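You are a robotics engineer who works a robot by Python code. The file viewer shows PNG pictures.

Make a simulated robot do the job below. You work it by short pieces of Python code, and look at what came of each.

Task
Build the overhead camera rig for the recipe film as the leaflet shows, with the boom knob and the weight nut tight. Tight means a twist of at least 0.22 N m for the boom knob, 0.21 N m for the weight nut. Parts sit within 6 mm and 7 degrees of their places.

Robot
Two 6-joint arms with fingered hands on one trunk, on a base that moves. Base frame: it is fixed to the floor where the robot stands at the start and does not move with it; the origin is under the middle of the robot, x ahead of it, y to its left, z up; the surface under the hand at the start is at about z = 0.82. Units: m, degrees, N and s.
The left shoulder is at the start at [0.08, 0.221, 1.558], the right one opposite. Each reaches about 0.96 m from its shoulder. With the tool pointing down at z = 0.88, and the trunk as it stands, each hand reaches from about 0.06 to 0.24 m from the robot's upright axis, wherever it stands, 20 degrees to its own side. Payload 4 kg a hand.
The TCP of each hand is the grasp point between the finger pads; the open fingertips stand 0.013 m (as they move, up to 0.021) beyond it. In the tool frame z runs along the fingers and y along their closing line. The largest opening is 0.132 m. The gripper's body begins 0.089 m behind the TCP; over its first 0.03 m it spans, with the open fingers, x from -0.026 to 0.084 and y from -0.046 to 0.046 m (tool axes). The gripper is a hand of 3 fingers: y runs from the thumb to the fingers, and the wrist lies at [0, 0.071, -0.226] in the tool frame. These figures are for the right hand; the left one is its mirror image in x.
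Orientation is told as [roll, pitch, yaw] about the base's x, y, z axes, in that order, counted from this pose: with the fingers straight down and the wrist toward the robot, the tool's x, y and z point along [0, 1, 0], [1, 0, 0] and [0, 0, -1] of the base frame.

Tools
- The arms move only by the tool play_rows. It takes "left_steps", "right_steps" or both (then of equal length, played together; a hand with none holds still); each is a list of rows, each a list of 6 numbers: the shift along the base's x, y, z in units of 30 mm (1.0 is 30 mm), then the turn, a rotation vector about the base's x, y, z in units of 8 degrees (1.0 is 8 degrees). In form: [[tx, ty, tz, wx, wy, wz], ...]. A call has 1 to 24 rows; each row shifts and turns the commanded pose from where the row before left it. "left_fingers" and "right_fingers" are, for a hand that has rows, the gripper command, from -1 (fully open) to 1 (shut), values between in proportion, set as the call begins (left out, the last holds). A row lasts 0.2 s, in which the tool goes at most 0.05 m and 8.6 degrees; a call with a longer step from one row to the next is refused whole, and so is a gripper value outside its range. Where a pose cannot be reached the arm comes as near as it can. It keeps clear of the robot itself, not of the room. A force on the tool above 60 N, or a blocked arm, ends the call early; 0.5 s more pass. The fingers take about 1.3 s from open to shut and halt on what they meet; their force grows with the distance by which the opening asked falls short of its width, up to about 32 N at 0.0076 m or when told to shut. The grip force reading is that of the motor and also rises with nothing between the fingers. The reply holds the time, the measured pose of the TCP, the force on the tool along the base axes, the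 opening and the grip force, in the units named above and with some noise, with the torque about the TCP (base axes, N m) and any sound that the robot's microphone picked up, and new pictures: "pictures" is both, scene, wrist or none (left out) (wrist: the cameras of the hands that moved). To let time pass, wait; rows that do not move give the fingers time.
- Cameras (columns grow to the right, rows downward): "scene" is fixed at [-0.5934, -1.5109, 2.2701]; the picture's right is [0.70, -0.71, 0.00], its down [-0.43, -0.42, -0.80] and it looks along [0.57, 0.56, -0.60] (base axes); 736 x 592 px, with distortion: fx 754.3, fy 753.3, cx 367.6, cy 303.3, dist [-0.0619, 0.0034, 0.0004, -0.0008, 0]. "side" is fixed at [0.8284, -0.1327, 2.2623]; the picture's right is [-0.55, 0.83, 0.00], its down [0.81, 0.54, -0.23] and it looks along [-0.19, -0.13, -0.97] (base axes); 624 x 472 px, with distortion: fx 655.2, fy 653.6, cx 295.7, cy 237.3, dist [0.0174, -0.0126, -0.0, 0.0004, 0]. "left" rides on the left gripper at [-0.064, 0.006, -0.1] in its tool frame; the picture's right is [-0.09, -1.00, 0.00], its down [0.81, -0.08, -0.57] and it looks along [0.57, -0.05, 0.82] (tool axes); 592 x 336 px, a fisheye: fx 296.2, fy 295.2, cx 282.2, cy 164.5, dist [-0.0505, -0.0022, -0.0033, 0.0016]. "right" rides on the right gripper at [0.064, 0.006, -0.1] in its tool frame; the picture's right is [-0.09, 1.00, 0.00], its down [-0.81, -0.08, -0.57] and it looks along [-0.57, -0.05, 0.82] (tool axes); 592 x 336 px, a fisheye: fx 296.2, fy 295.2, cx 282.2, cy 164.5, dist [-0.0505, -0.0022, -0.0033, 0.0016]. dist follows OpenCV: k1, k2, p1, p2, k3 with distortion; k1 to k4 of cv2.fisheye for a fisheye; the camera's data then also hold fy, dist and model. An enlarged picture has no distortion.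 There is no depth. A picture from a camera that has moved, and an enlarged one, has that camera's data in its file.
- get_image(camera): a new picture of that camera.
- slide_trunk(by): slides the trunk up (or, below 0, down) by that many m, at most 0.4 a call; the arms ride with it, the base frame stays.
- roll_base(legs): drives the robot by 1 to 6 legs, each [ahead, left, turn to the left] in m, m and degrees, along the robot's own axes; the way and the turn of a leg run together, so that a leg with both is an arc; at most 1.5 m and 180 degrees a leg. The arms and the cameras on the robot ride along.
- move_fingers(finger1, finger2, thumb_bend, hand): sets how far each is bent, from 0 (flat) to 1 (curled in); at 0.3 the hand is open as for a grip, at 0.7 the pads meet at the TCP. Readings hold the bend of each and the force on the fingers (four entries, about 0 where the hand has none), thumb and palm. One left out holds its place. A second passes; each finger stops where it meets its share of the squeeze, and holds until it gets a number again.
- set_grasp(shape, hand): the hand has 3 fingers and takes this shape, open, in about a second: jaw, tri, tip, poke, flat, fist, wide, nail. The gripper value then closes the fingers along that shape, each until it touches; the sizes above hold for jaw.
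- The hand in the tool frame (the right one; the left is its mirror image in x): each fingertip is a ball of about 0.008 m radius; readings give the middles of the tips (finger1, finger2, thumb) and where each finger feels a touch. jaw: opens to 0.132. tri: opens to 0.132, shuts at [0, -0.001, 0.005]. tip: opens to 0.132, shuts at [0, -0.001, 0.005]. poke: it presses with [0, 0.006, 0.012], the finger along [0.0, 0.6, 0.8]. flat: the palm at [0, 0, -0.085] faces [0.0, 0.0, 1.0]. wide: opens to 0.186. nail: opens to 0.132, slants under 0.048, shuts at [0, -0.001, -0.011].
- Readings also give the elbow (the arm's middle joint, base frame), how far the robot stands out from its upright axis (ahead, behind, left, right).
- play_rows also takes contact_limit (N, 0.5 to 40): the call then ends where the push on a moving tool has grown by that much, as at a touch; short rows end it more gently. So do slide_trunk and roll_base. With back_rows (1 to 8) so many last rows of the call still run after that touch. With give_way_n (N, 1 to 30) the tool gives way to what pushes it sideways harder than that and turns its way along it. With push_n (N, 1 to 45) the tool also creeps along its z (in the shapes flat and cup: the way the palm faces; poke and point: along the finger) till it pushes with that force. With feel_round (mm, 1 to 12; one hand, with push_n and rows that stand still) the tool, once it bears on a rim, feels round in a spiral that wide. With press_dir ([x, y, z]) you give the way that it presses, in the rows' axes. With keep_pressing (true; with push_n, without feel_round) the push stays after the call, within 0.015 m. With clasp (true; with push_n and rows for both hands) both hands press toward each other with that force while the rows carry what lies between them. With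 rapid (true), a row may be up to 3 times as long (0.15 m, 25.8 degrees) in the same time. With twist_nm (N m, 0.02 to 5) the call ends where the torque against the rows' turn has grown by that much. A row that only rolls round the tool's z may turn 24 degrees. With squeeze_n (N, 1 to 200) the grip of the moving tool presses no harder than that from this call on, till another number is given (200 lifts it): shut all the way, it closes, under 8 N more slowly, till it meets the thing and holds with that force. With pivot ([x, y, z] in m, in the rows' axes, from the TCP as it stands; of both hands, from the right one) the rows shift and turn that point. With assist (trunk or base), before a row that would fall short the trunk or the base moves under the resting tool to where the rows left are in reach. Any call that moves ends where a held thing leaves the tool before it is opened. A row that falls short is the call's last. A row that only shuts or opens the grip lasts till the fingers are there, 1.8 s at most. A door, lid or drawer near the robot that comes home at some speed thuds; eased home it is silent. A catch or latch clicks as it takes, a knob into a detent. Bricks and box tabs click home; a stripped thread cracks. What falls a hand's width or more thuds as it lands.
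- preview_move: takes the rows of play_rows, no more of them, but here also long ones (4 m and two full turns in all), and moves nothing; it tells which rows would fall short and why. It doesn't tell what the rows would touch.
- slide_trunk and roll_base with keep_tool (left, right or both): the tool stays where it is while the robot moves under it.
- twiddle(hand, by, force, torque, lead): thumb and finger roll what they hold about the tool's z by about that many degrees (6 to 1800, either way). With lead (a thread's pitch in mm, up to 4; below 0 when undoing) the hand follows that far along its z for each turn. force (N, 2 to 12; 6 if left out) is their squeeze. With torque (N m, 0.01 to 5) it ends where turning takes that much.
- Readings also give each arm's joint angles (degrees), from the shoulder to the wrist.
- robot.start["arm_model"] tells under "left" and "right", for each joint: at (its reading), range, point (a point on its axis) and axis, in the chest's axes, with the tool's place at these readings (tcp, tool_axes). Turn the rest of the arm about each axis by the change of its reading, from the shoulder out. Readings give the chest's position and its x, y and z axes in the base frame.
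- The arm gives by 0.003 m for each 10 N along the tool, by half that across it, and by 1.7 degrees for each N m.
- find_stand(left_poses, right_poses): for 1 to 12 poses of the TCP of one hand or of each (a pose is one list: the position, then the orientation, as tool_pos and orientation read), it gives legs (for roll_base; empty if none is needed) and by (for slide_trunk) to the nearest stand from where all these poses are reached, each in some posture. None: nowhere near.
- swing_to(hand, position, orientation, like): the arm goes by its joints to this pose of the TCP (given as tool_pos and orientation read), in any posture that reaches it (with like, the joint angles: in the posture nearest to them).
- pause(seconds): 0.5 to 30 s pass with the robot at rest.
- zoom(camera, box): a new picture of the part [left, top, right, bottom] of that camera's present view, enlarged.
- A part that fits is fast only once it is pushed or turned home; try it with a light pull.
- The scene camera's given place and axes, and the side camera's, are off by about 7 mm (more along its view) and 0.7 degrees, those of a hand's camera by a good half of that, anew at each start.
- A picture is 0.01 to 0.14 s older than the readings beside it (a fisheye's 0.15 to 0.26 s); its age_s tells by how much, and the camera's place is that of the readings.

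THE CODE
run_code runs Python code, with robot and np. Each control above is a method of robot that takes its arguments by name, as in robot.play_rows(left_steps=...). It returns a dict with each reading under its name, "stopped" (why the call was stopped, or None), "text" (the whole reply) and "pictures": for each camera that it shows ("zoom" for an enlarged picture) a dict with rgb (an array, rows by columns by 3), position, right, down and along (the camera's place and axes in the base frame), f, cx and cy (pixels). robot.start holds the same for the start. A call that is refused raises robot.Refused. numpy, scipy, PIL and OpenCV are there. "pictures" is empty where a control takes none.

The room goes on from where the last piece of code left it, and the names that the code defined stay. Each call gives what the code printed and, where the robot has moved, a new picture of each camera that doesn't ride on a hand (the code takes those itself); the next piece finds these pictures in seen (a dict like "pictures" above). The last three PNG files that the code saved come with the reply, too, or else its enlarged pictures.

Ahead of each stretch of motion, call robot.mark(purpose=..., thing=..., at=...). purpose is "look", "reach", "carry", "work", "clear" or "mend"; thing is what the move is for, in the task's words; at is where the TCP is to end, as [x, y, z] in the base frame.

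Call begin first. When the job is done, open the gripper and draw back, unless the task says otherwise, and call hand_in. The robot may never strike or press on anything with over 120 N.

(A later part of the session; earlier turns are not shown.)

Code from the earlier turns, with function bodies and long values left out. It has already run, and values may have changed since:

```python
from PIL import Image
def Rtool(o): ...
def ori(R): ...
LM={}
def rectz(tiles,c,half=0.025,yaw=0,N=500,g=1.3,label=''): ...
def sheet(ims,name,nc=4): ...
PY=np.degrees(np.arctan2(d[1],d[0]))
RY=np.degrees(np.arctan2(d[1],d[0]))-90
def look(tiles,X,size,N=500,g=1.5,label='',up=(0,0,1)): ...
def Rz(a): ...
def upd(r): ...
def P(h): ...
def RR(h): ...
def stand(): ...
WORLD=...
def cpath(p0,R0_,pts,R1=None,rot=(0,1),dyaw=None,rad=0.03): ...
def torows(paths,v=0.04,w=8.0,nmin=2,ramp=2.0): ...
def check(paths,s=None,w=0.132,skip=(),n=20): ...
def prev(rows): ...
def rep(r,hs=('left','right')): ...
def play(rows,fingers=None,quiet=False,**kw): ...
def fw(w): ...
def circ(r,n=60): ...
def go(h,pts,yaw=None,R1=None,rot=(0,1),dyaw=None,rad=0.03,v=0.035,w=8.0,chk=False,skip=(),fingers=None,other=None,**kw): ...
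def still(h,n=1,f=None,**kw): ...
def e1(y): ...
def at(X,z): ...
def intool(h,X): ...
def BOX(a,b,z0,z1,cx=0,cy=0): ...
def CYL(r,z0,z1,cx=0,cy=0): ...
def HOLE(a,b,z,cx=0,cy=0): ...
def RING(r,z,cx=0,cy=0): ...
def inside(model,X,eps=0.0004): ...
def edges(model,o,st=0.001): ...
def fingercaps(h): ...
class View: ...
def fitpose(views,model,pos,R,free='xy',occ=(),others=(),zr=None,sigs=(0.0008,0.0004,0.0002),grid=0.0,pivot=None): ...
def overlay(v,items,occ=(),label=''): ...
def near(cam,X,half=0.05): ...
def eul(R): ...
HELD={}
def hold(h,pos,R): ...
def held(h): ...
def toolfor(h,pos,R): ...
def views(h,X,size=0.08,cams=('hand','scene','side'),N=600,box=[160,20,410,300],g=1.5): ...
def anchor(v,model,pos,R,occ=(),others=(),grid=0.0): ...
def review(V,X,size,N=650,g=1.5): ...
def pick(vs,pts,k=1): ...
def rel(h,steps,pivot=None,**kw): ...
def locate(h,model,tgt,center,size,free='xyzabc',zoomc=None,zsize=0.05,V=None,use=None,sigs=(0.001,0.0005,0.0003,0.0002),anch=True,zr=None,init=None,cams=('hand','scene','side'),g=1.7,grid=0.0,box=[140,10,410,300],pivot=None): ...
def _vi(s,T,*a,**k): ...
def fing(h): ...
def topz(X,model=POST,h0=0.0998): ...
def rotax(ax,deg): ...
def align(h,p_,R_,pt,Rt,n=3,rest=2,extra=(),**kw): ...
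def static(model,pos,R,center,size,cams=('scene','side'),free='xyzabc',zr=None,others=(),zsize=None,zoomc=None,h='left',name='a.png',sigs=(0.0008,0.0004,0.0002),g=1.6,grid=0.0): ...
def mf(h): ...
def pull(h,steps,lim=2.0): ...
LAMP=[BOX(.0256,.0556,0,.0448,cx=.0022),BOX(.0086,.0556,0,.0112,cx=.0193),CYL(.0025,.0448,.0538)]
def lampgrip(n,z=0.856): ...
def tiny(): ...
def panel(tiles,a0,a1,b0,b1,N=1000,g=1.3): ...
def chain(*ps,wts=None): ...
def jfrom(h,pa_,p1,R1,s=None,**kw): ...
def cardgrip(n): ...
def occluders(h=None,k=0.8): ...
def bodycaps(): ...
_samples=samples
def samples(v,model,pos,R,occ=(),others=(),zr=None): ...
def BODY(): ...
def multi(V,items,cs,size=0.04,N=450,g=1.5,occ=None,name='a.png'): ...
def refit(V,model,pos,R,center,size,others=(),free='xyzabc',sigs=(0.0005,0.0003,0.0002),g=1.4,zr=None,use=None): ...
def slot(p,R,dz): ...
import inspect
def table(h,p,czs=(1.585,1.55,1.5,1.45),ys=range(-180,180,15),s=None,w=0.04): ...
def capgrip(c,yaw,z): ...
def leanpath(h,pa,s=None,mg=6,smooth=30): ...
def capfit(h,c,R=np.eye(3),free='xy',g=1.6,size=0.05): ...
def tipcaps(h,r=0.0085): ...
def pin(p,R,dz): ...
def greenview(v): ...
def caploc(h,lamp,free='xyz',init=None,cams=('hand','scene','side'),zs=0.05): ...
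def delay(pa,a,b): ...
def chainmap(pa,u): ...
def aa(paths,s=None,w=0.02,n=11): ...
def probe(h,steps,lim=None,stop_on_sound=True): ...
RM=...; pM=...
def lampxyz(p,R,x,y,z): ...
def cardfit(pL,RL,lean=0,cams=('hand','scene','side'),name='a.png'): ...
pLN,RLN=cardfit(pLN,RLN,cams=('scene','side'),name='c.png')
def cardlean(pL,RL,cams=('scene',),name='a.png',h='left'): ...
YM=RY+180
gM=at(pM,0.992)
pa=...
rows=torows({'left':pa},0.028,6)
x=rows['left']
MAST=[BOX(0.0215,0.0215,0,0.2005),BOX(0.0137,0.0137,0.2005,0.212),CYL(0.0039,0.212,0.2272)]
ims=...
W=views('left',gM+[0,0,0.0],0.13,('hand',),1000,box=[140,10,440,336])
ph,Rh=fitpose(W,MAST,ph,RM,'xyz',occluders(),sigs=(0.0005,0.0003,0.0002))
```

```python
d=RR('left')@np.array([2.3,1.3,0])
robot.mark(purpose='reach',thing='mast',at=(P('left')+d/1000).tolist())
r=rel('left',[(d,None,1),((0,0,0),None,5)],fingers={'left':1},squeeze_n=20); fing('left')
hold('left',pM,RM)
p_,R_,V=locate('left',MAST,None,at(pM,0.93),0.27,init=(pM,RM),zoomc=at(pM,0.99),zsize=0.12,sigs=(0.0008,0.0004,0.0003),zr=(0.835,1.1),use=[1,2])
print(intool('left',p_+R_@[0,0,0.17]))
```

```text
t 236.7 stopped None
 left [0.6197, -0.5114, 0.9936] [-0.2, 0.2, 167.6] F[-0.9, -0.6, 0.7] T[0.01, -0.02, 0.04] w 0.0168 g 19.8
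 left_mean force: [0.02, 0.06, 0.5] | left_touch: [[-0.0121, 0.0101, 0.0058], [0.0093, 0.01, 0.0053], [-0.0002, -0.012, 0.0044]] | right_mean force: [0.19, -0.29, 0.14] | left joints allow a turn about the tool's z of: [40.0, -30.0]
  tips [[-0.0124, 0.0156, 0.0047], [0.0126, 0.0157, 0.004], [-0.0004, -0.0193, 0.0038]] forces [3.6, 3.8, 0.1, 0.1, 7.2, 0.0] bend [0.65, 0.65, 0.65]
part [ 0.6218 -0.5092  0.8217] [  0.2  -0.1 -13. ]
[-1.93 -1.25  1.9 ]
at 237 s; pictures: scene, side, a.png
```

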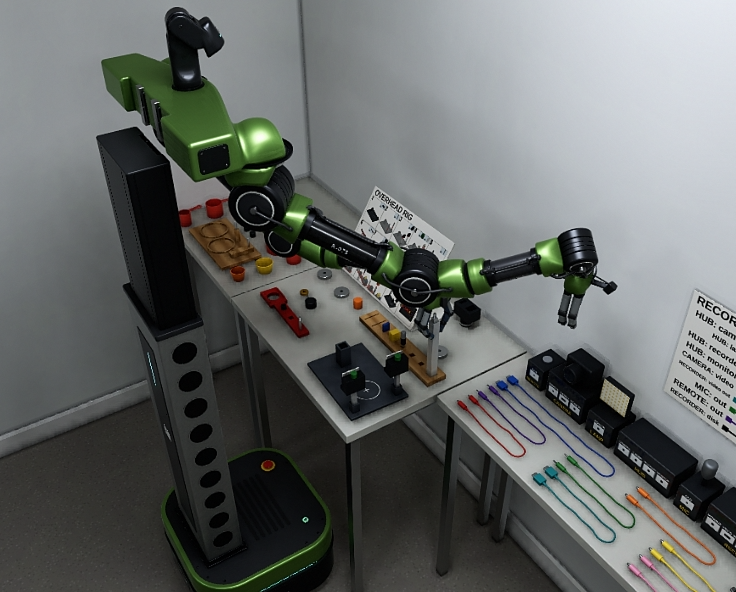

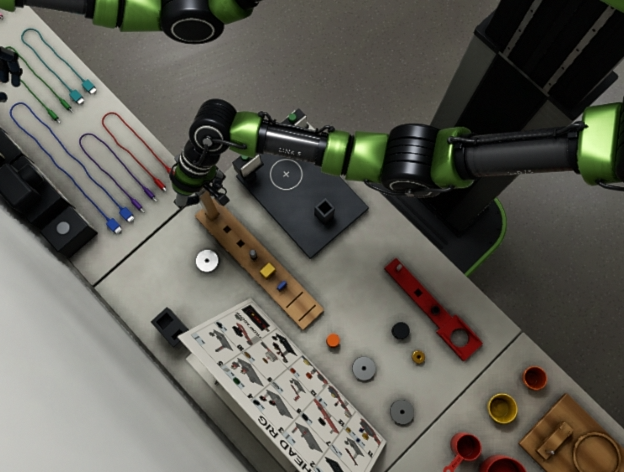

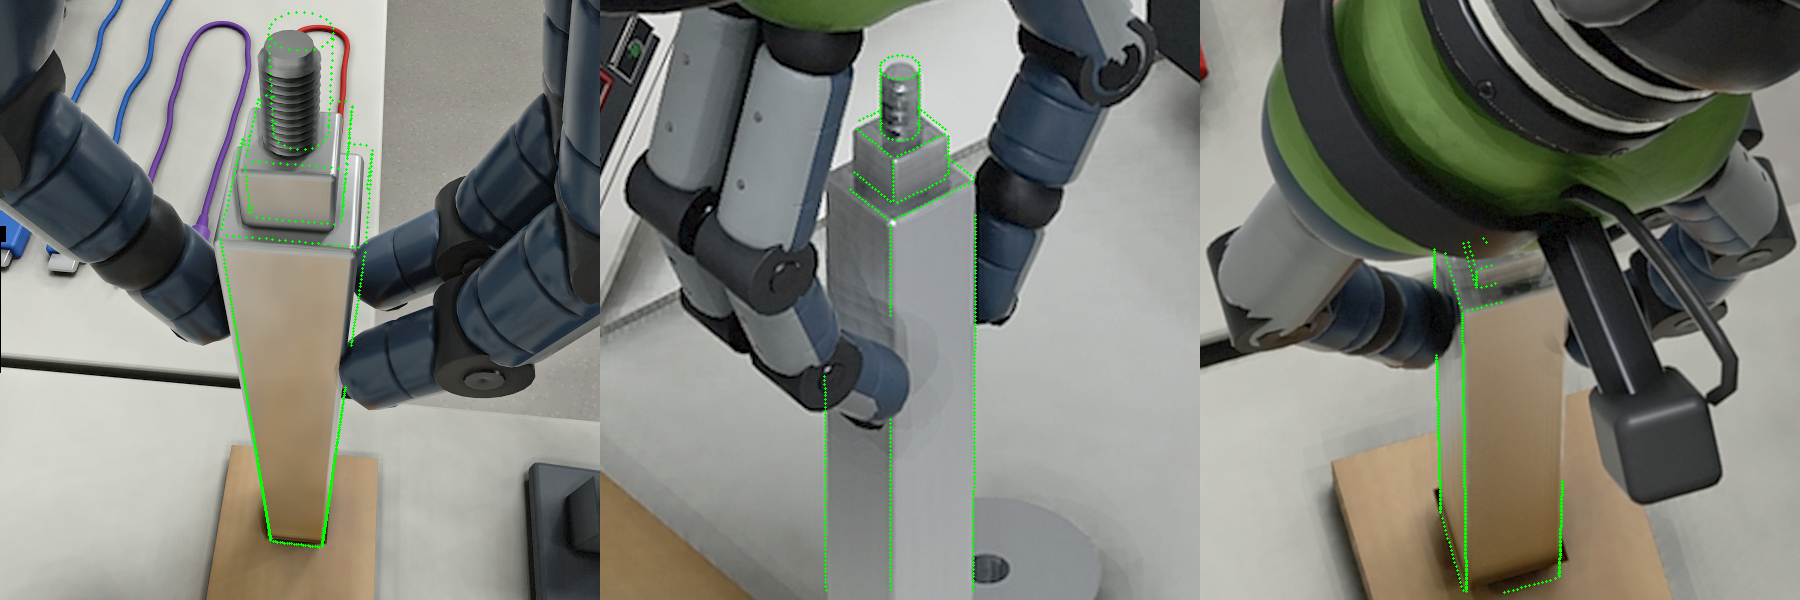

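```python
HELD['left']=(np.array([-0.0014,-0.0012,0.1725]),RR('left').T@Rz(-12.6))
WORLD.pop('mast',None)
SOCKM=[BOX(0.031,0.031,-0.064,0),HOLE(0.0232,0.0232,0)]
pS,RS,ims=static(SOCKM,LM['sockM'],Rz(PY),LM['sockM']-[0,0,0.02],0.1,name=None,free='xyzc',zoomc=LM['sockM'],zsize=0.06,g=2.4); sheet(ims,'a.png',2)
tM,RtM=toolfor('left',pS+[0,0,0.010],RS); print(tM,ori(RtM))
pa=cpath(P('left'),RR('left'),[at(P('left'),1.09),at(tM,1.095),tM],RtM,rot=(0.3,0.9),rad=[0.04,0.012])
check({'left':pa},w=0.02); aa({'left':pa})
hp=[p+R@HELD['left'][0] for p,R in pa]; print('bottom clear',min((round(float(np.linalg.norm(X-b,axis=1).min()),3),k) for b in hp[::5] for k,X in WORLD.items()))
rows=torows({'left':pa},0.025,6,ramp=3); prev(rows)
```

```text
static [ 0.4817 -0.2997  0.8955] [  0.    0.  -14.6]
[ 0.47948585 -0.30119248  1.07801813] [ -0.2          0.2        165.60828305]
left clear (0.069, 'tip', 'lampF', 0) margin 11.5 Dmax 0.683 zmin 0.994 maxjump 5.0 end [ -63.    6.  120.  -35. -102. -134.]
arm-arm 0.056
aa [np.float64(0.082), np.float64(0.067), np.float64(0.058), np.float64(0.057), np.float64(0.062), np.float64(0.068), np.float64(0.076), np.float64(0.084), np.float64(0.094), np.float64(0.104), np.float64(0.119)]
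bottom clear (0.011, 'sockM')
17 rows; every row is in reach
left fingertips at the last pose, as now bent (base frame): [[0.467, -0.285, 1.073], [0.461, -0.309, 1.073], [0.497, -0.305, 1.074]]
at 237 s; pictures: scene, side, a.png
```

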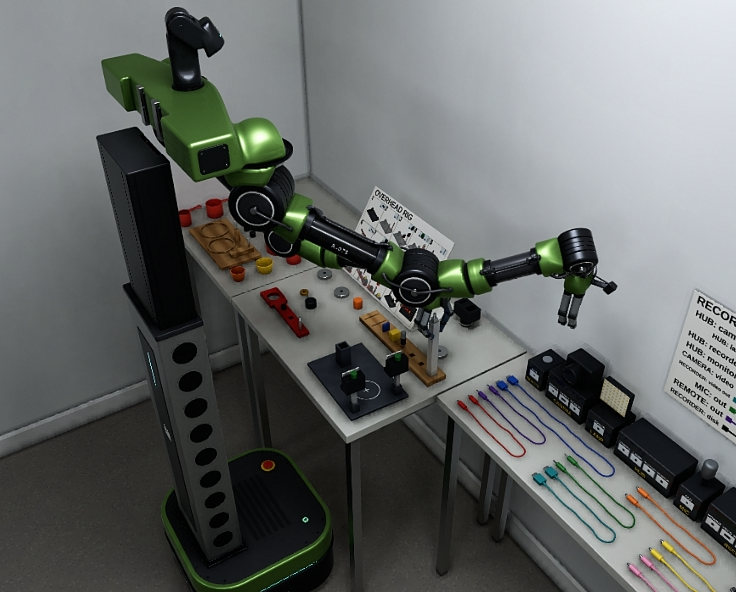

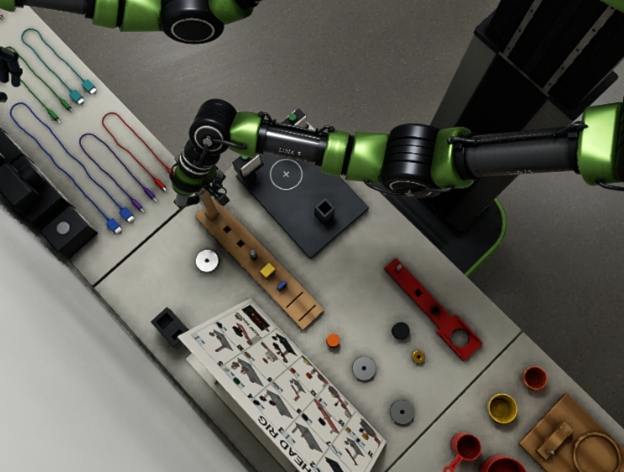

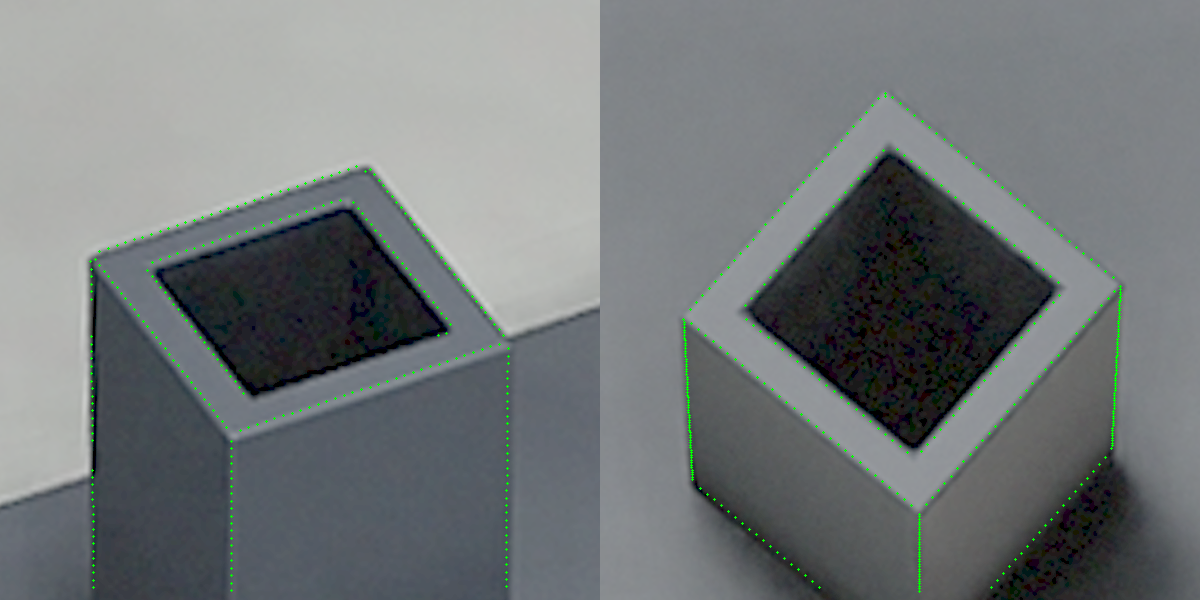

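```python
robot.mark(purpose='carry',thing='mast',at=tM.tolist())
r=play({'left':np.vstack([rows['left'],np.zeros((3,6))])}); fing('left')
sM=(SOCKM,pS,RS)
p_,R_,V=locate('left',MAST,sM,at(pS,1.0),0.3,zoomc=pS+[0,0,0.008],zsize=0.07,sigs=(0.0015,0.0008,0.0004,0.0003),use=[1,2],anch=False,box=[140,10,440,336],pivot=[0,0,0.1])
print(np.round((p_-pS)*1000,2))
multi(V,[(MAST,p_,R_),sM],[p_+R_@[0,0,0.2]],size=0.09,N=600,name='c.png')
```

```text
t 240.8 stopped None
 left [0.4792, -0.2991, 1.0785] [-0.1, 0.1, 166.1] F[0.7, 0.1, -1.8] T[0.0, 0.01, 0.02] w 0.0181 g 20.3
 left_mean force: [0.25, 0.16, -1.81] | left_touch: [[-0.011, 0.0098, 0.0051], [0.0091, 0.0109, 0.005], [0.0002, -0.0107, 0.0028]] | right_mean force: [0.41, -0.02, -0.12] | left joints allow a turn about the tool's z of: [40.0, -20.0]
  tips [[-0.0124, 0.0156, 0.0047], [0.0126, 0.0149, 0.0049], [0.0005, -0.0169, 0.0025]] forces [9.0, 9.6, 0.0, 0.0, 18.9, 0.0] bend [0.66, 0.66, 0.64]
part [ 0.4839 -0.2959  0.9066] [  1.3  -1.5 -16.9]
[ 2.22  3.79 11.07]
at 241 s; pictures: scene, side, a.png, c.png
```

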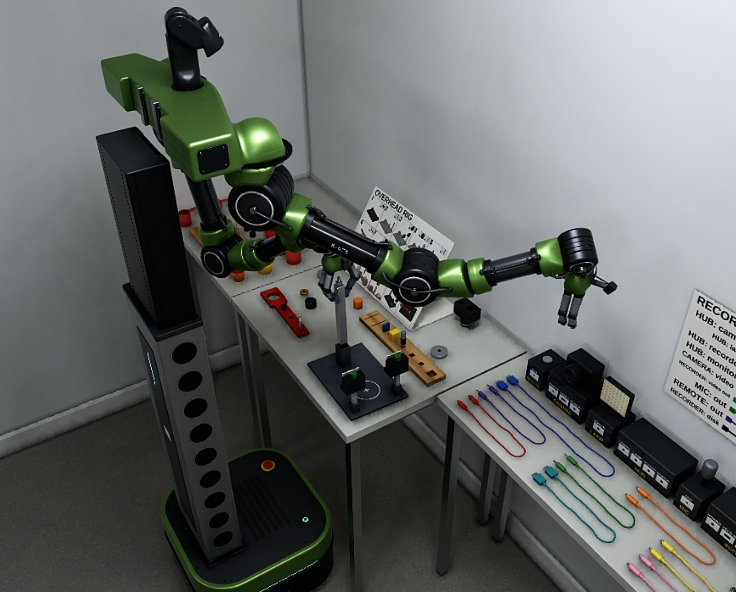

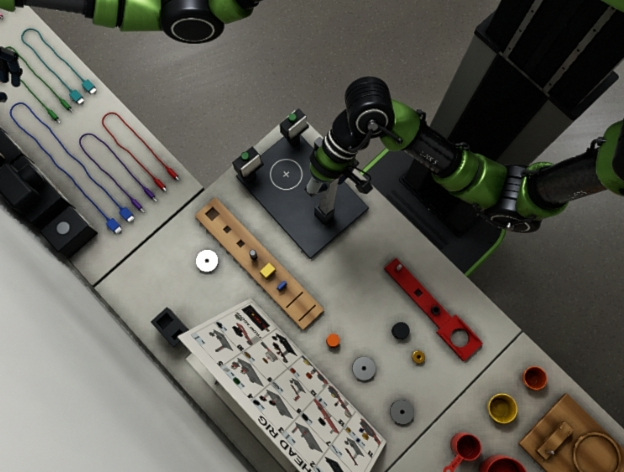

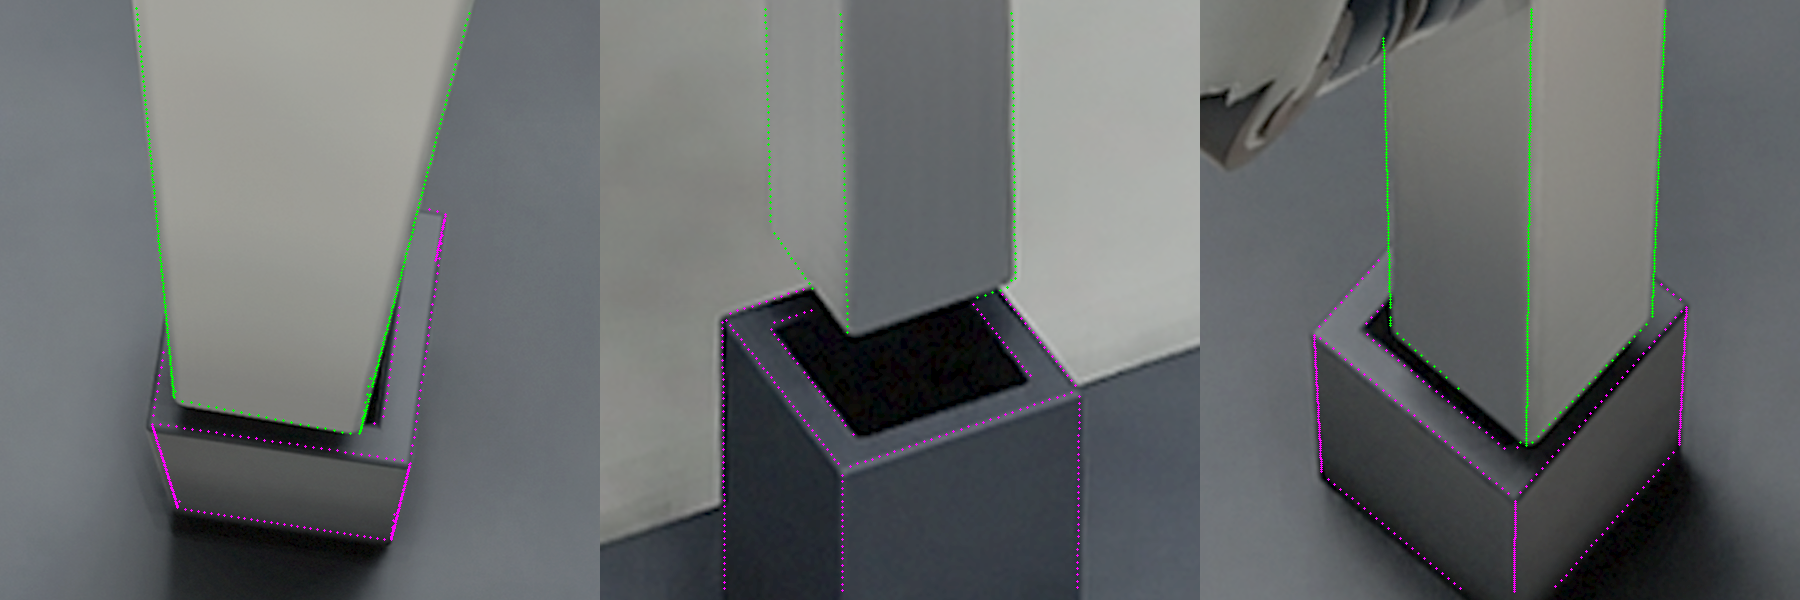

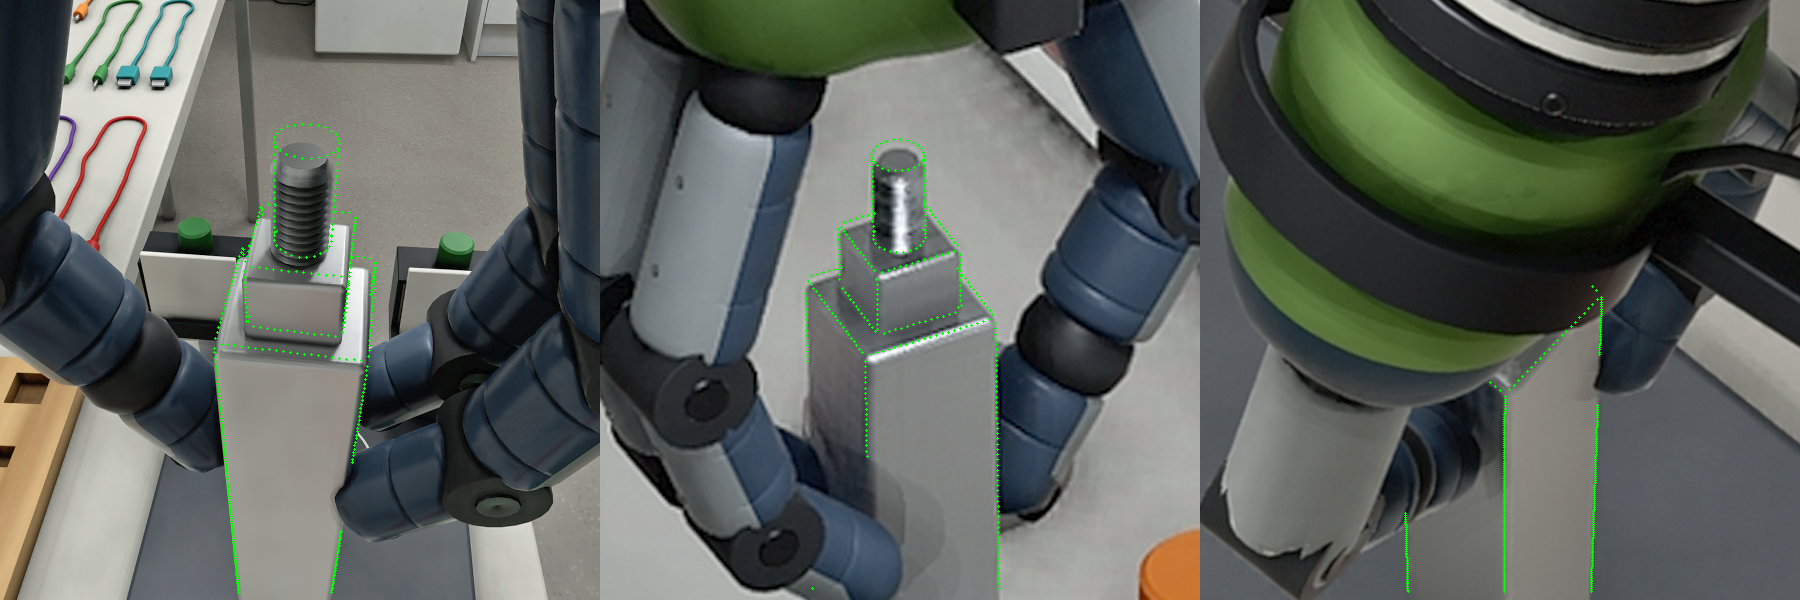

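```python
robot.mark(purpose='carry',thing='mast',at=toolfor('left',pS+[0,0,0.003],RS)[0].tolist())
align('left',p_,R_,pS+[0,0,0.0035],RS,n=4,rest=3)
p_,R_,V=locate('left',MAST,sM,at(pS,1.0),0.3,zoomc=pS+[0,0,0.004],zsize=0.06,sigs=(0.0008,0.0004,0.0003),use=[1,2],anch=False,box=[140,10,440,336],pivot=[0,0,0.1])
print(np.round((p_-pS)*1000,2))
```

```text
t 242.3 stopped None
 left [0.4819, -0.302, 1.0704] [0.8, -1.4, 168.2] F[0.2, 0.0, -2.1] T[0.0, -0.02, -0.02] w 0.0181 g 19.6
 left_mean force: [-0.33, 0.16, -1.54] | left_touch: [[-0.0115, 0.0107, 0.0053], [0.0089, 0.0112, 0.0052], [0.0002, -0.0112, 0.003]] | right_mean force: [0.22, -0.12, 0.23] | left joints allow a turn about the tool's z of: [40.0, -20.0]
part [ 0.4827 -0.3     0.8986] [  0.2   0.  -14.7]
[ 0.93 -0.34  3.12]
at 242 s; pictures: scene, side, a.png
```

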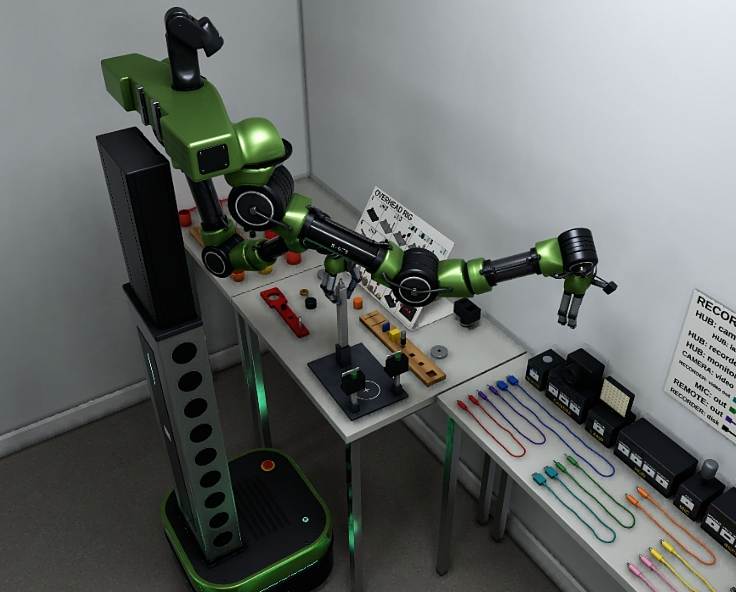

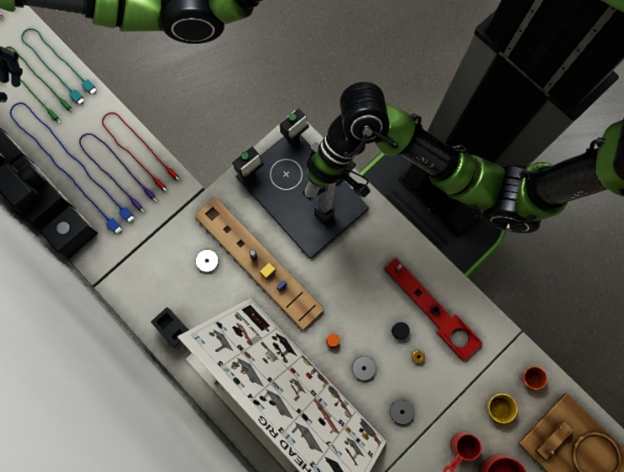

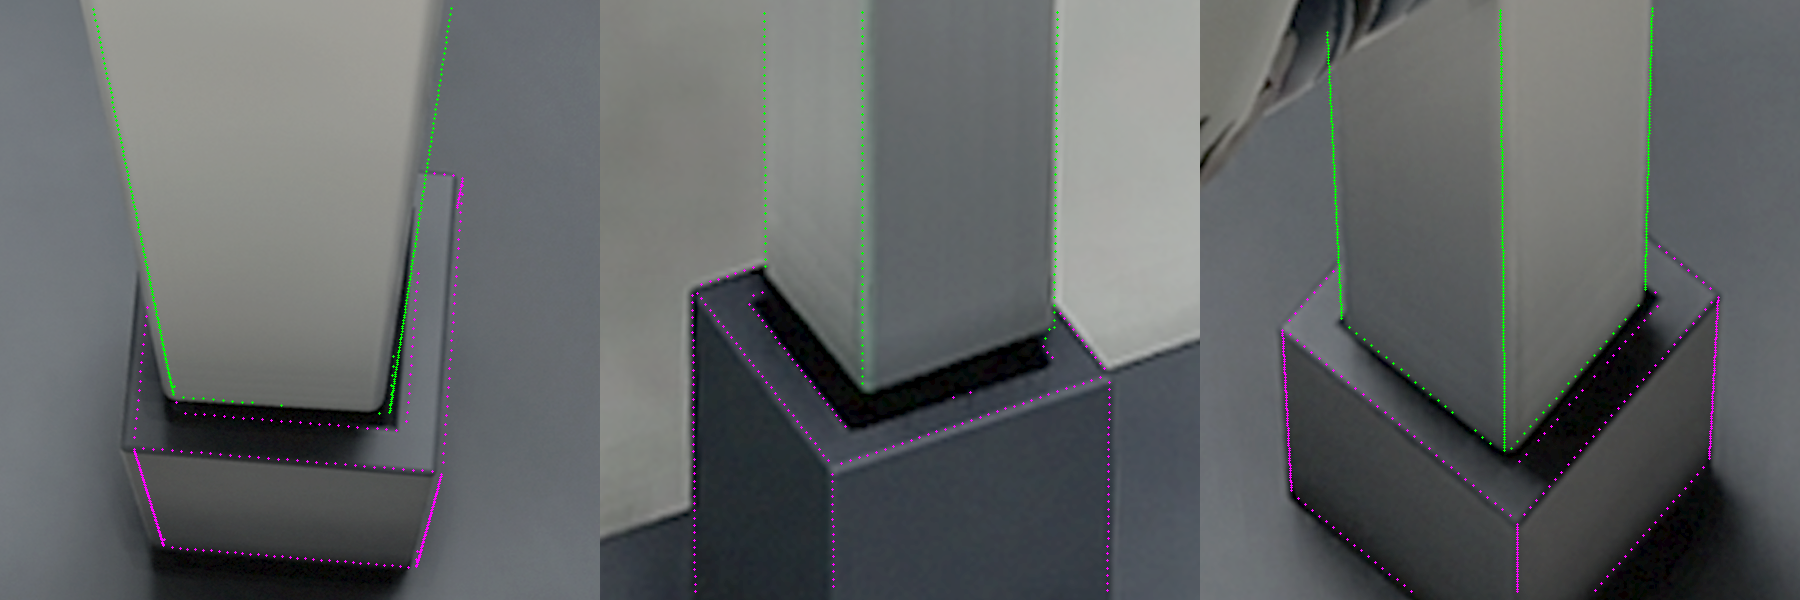

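```python
robot.mark(purpose='carry',thing='mast',at=(P('left')-[0.001,0,0.068]).tolist())
x0=P('left').copy()
r=rel('left',[((-0.9,0.3,-0.5),None,1),((0,0,0),None,1),((0,0,-8),None,4),((0,0,-62),None,13),((0,0,0),None,2)],contact_limit=4.0)
print('moved',(P('left')-x0)*1000)
p_,R_,V=locate('left',MAST,sM,at(pS,0.98),0.26,zoomc=pS+[0,0,0.004],zsize=0.06,sigs=(0.0008,0.0004,0.0003),use=[1,2],anch=False,box=[140,10,440,336],pivot=[0,0,0.1],zr=(0.897,1.2))
print(np.round((p_-pS)*1000,2))
```

```text
t 247.0 stopped stopped in row 21 (left hand): the force on the tool changed by as much as was asked; the commanded pose now lies on the row's line, as far along as the tool got
 left [0.4815, -0.3026, 1.0011] [0.8, -1.3, 168.1] F[-0.1, 2.3, 0.2] T[-0.01, -0.05, -0.01] w 0.0176 g 16.1
 left_mean force: [-0.07, 0.68, 2.17] | left_touch: [[-0.0117, 0.0093, 0.0048], [0.0077, 0.01, 0.005], [0.0, -0.0119, 0.0035]] | right_mean force: [0.46, -0.04, -0.78] | left joints allow a turn about the tool's z of: [40.0, -40.0] | stopped in row 21 (left hand): the force on the tool changed by as much as was asked; the commanded pose now lies on the row's line, as far along as the tool got
moved [ -0.4  -0.6 -69.3]
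part [ 0.4803 -0.3007  0.8289] [ -0.2   0.7 -16.7]
[ -1.44  -0.97 -66.64]
at 247 s; pictures: scene, side, a.png
```

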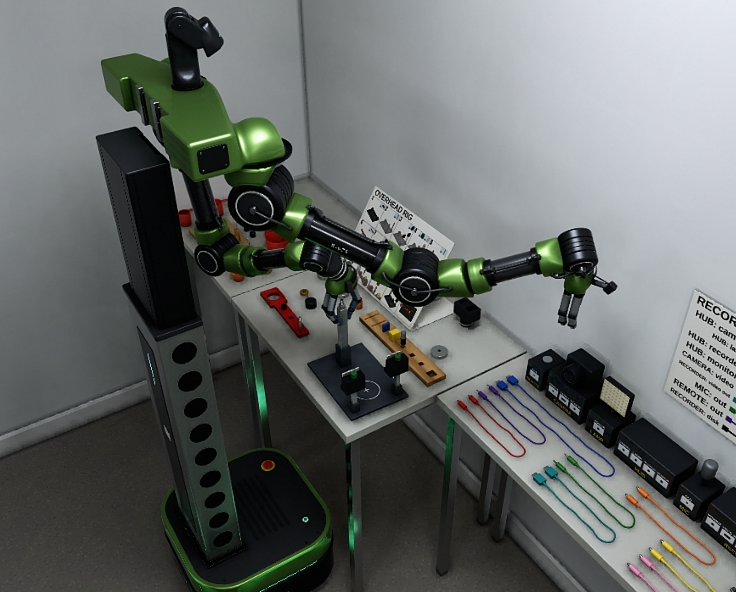

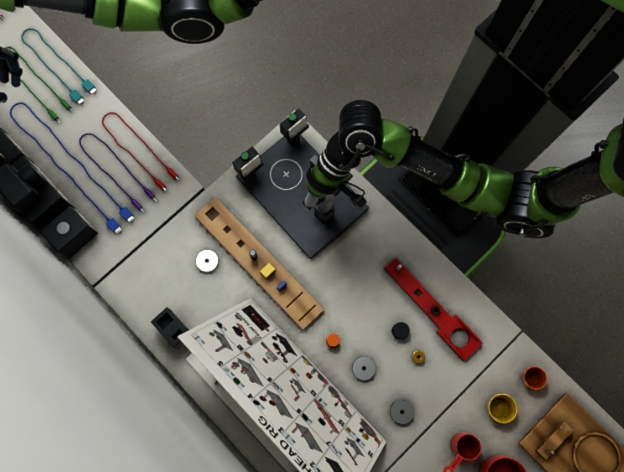

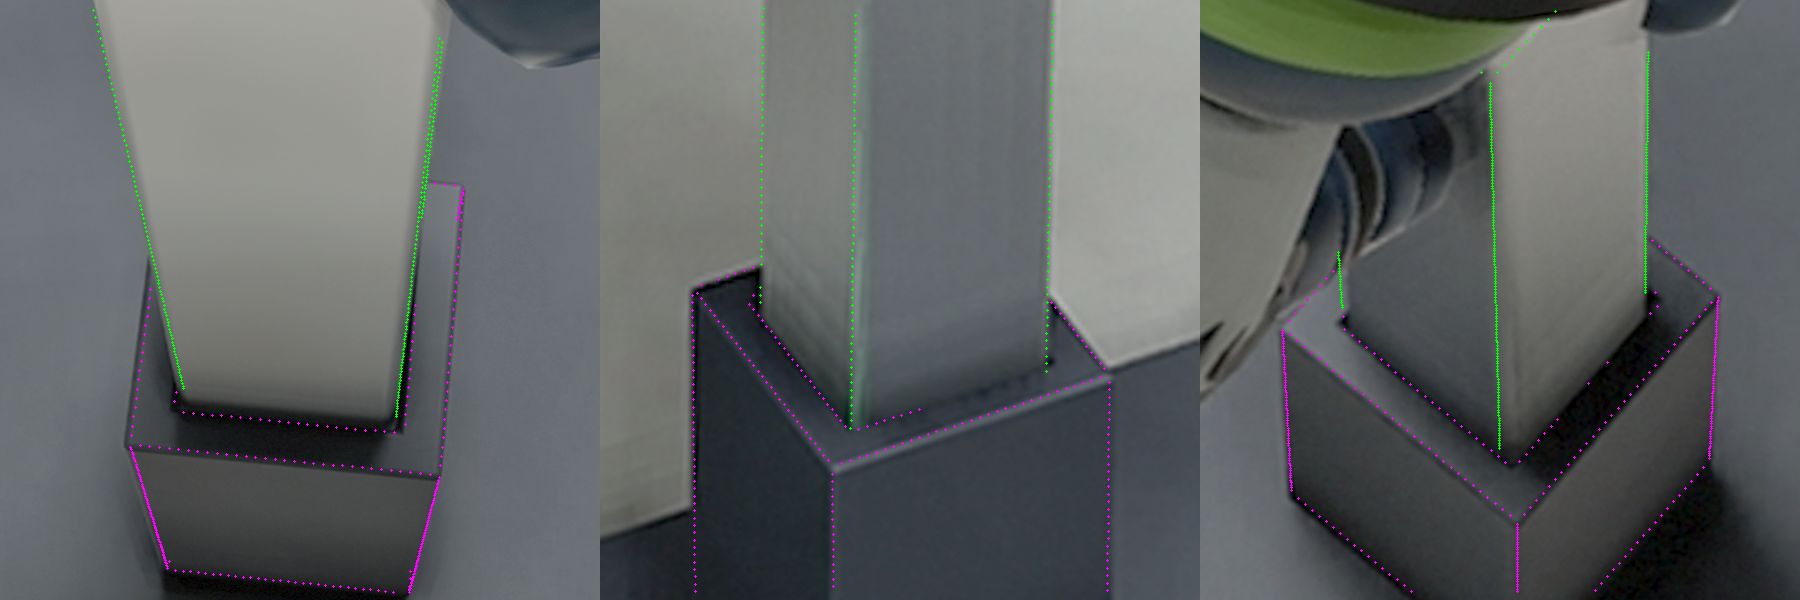

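```python
robot.mark(purpose='work',thing='mast',at=P('left').tolist())
probe('left',[-2.5,-1.5],lim=6)
bs=LM['bsq']; 
cb=at((LM['bc1']+LM['bc3'])/2,0.825)
Tb={c:near(c,cb,0.15) for c in('scene','side')}
im=rectz(Tb['side'],at(cb,0.8292),half=0.15,yaw=75.2,N=1300,g=1.5); Image.fromarray(im).save('a.png')
p=look(Tb['scene'],cb,0.26,1100,1.6); Image.fromarray(p['rgb']).save('c.png')
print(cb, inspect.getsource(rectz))
```

```text
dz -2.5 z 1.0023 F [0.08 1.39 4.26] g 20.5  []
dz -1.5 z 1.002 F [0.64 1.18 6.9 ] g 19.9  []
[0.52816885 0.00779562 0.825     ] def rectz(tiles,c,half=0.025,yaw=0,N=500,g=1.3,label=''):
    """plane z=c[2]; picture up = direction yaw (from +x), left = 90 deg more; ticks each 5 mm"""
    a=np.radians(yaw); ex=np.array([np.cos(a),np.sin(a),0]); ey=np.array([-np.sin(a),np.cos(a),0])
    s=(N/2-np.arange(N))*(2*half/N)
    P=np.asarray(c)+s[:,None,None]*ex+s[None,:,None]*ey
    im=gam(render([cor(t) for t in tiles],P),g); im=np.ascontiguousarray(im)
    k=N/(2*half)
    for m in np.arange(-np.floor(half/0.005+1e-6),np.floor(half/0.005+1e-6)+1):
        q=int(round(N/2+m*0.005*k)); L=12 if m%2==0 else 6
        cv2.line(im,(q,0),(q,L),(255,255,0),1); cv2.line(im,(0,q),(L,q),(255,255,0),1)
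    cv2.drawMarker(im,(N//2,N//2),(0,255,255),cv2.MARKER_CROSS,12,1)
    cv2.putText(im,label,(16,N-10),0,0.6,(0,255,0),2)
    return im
at 249 s; pictures: scene, side, a.png, c.png
```

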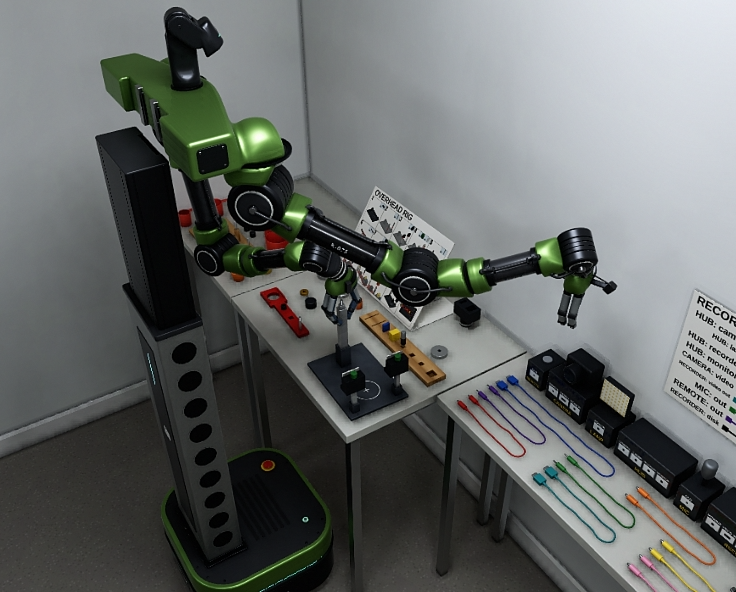

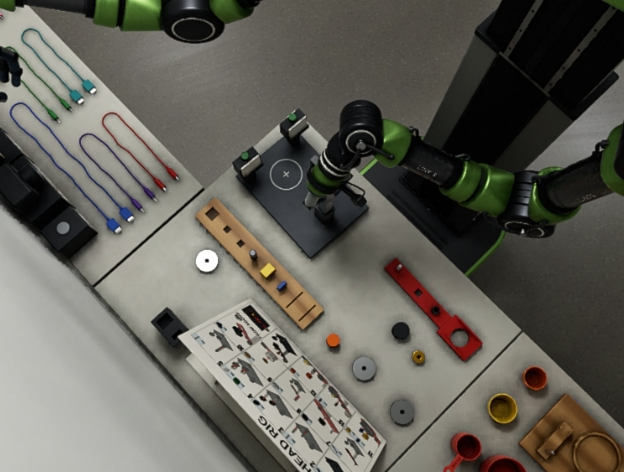

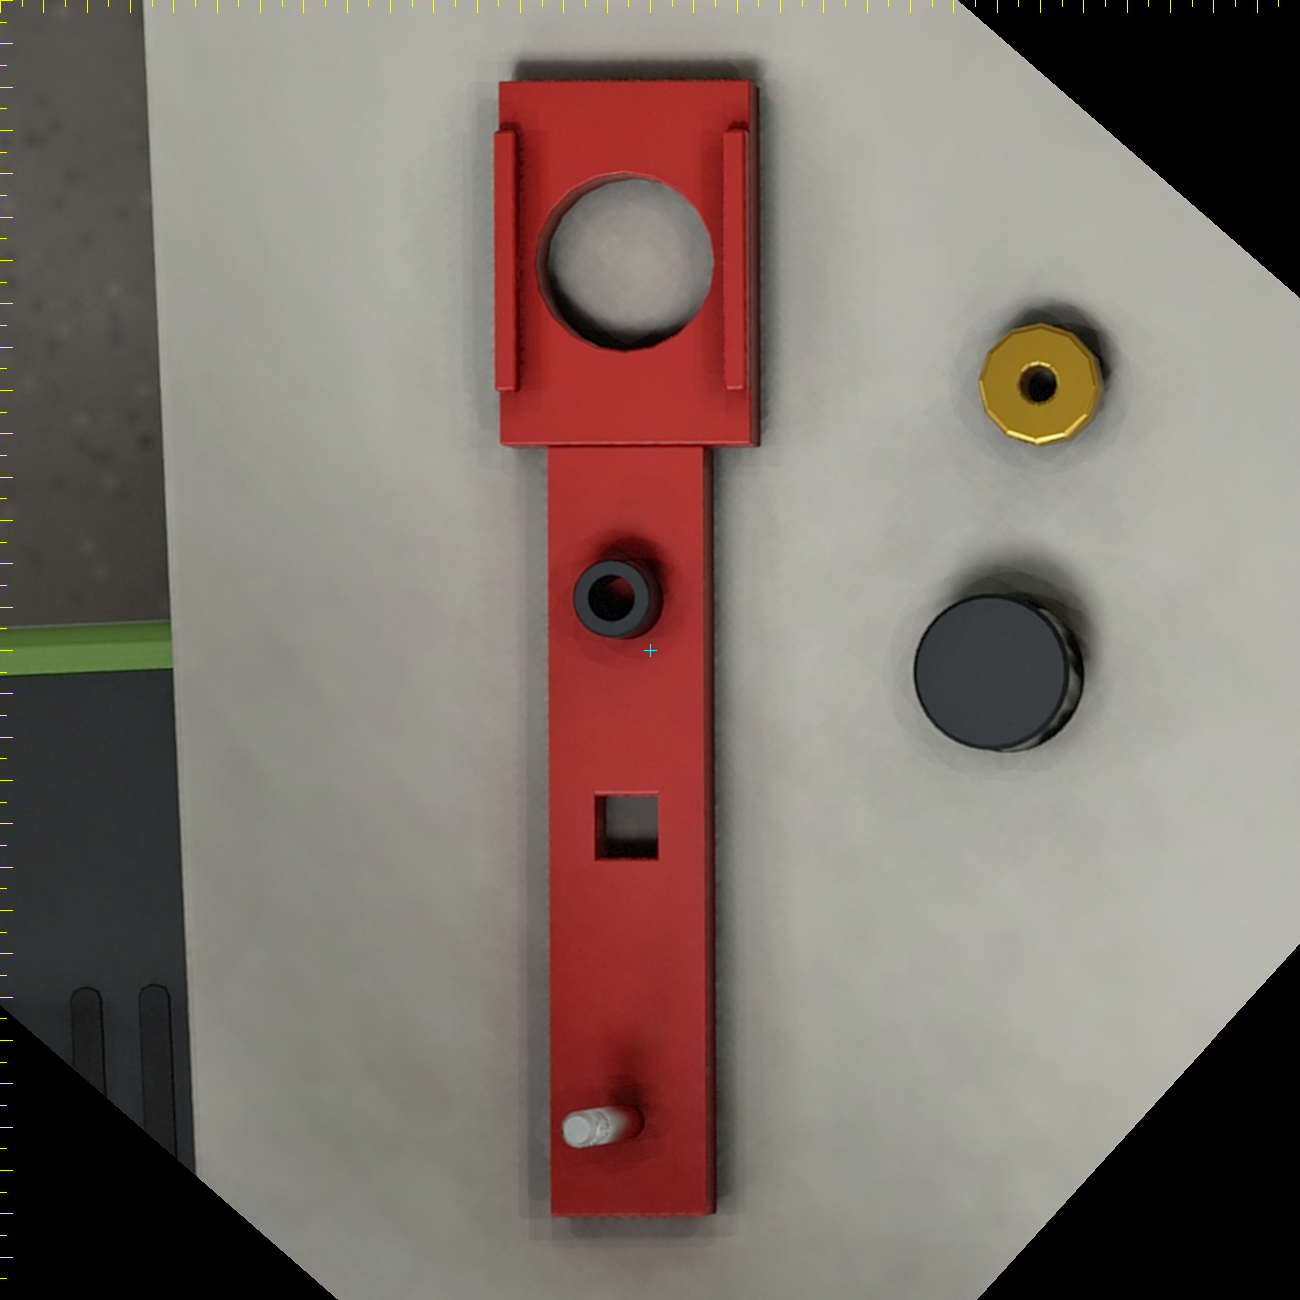

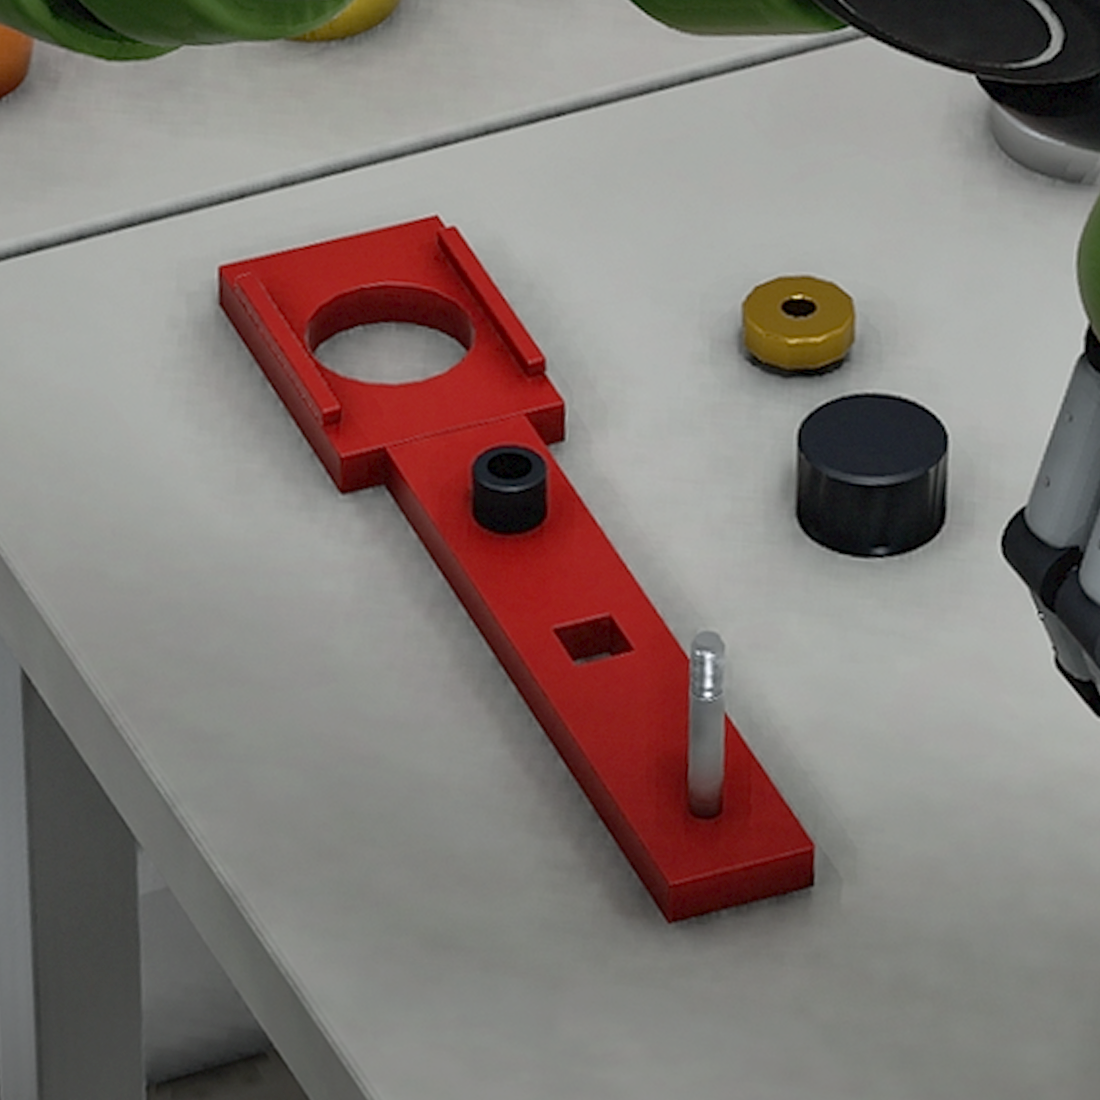

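```python
robot.mark(purpose='clear',thing='mast',at=(P('left')+[0,0,0.085]).tolist())
r=rel('left',[((0,0,3.8),None,1)],quiet=True)
r=upd(robot.set_grasp(shape='nail',hand='left')); rep(r,['left']); fing('left')
r=upd(robot.slide_trunk(by=0.085)); rep(r); print(stand())
pM,RM,ims=static(MAST,at(pS,0.83),RS,at(pS,0.97),0.24,name=None,zoomc=at(pS,1.035),zsize=0.07,zr=(0.9,1.2),sigs=(0.001,0.0005,0.0003),others=[sM])
BOOM=[BOX(0.1777,0.036,0,0.0114,cx=-0.00065),BOX(0.0838,0.0577,0,0.0114,cx=0.1301),HOLE(0.0152,0.0152,0.0114),RING(0.0205,0.0114,cx=0.1304),CYL(0.009,0.0114,0.0254,cx=0.052),RING(0.0053,0.0254,cx=0.052),CYL(0.004,0.0114,0.058,cx=-0.068),BOX(0.06,0.0048,0.0114,0.0155,cx=0.1304,cy=0.0264),BOX(0.06,0.0048,0.0114,0.0155,cx=0.1304,cy=-0.0264)]
pB,RB,im2=static(BOOM,at(LM['bsq'],0.818),Rz(75.2),cb,0.3,name=None,free='xyzc',sigs=(0.0008,0.0004),zoomc=at(LM['bsq'],0.83)+0.03*e1(75),zsize=0.3)
sheet(ims+im2,'a.png',2)
```

```text
t 250.4 stopped None
 left [0.4814, -0.3013, 1.0011] [0.9, -1.4, 168.2] F[0.5, 0.5, -0.3] T[0.01, -0.02, -0.02] w 0.1296 g 0.0
  tips [[-0.0126, 0.0705, 0.0068], [0.0127, 0.0651, 0.0084], [-0.0007, -0.0708, 0.0042]] forces [0.1, 0.1, 0.1, 0.1, 0.0, 0.0] bend [0.32, 0.35, 0.31]
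t 252.2 stopped None
 left [0.4809, -0.303, 1.0865] [0.9, -1.4, 168.2] F[-0.5, -0.3, 0.0] T[0.0, 0.05, -0.02] w 0.1316 g 0.1
 right [0.6892, -0.8601, 1.2721] [-0.3, -0.1, -164.7] F[-0.2, -0.6, 1.1] T[0.0, 0.0, 0.04] w 0.0172 g 0.2
(np.float64(0.18672782212398417), np.float64(-0.11904991188507756), np.float64(-12.362875757385297), 1.5848)
static [ 0.4808 -0.3006  0.8305] [ -0.4   0.2 -16.4]
static [ 0.5125 -0.0301  0.8178] [ 0.   0.  75.4]
at 252 s; pictures: scene, side, a.png
```

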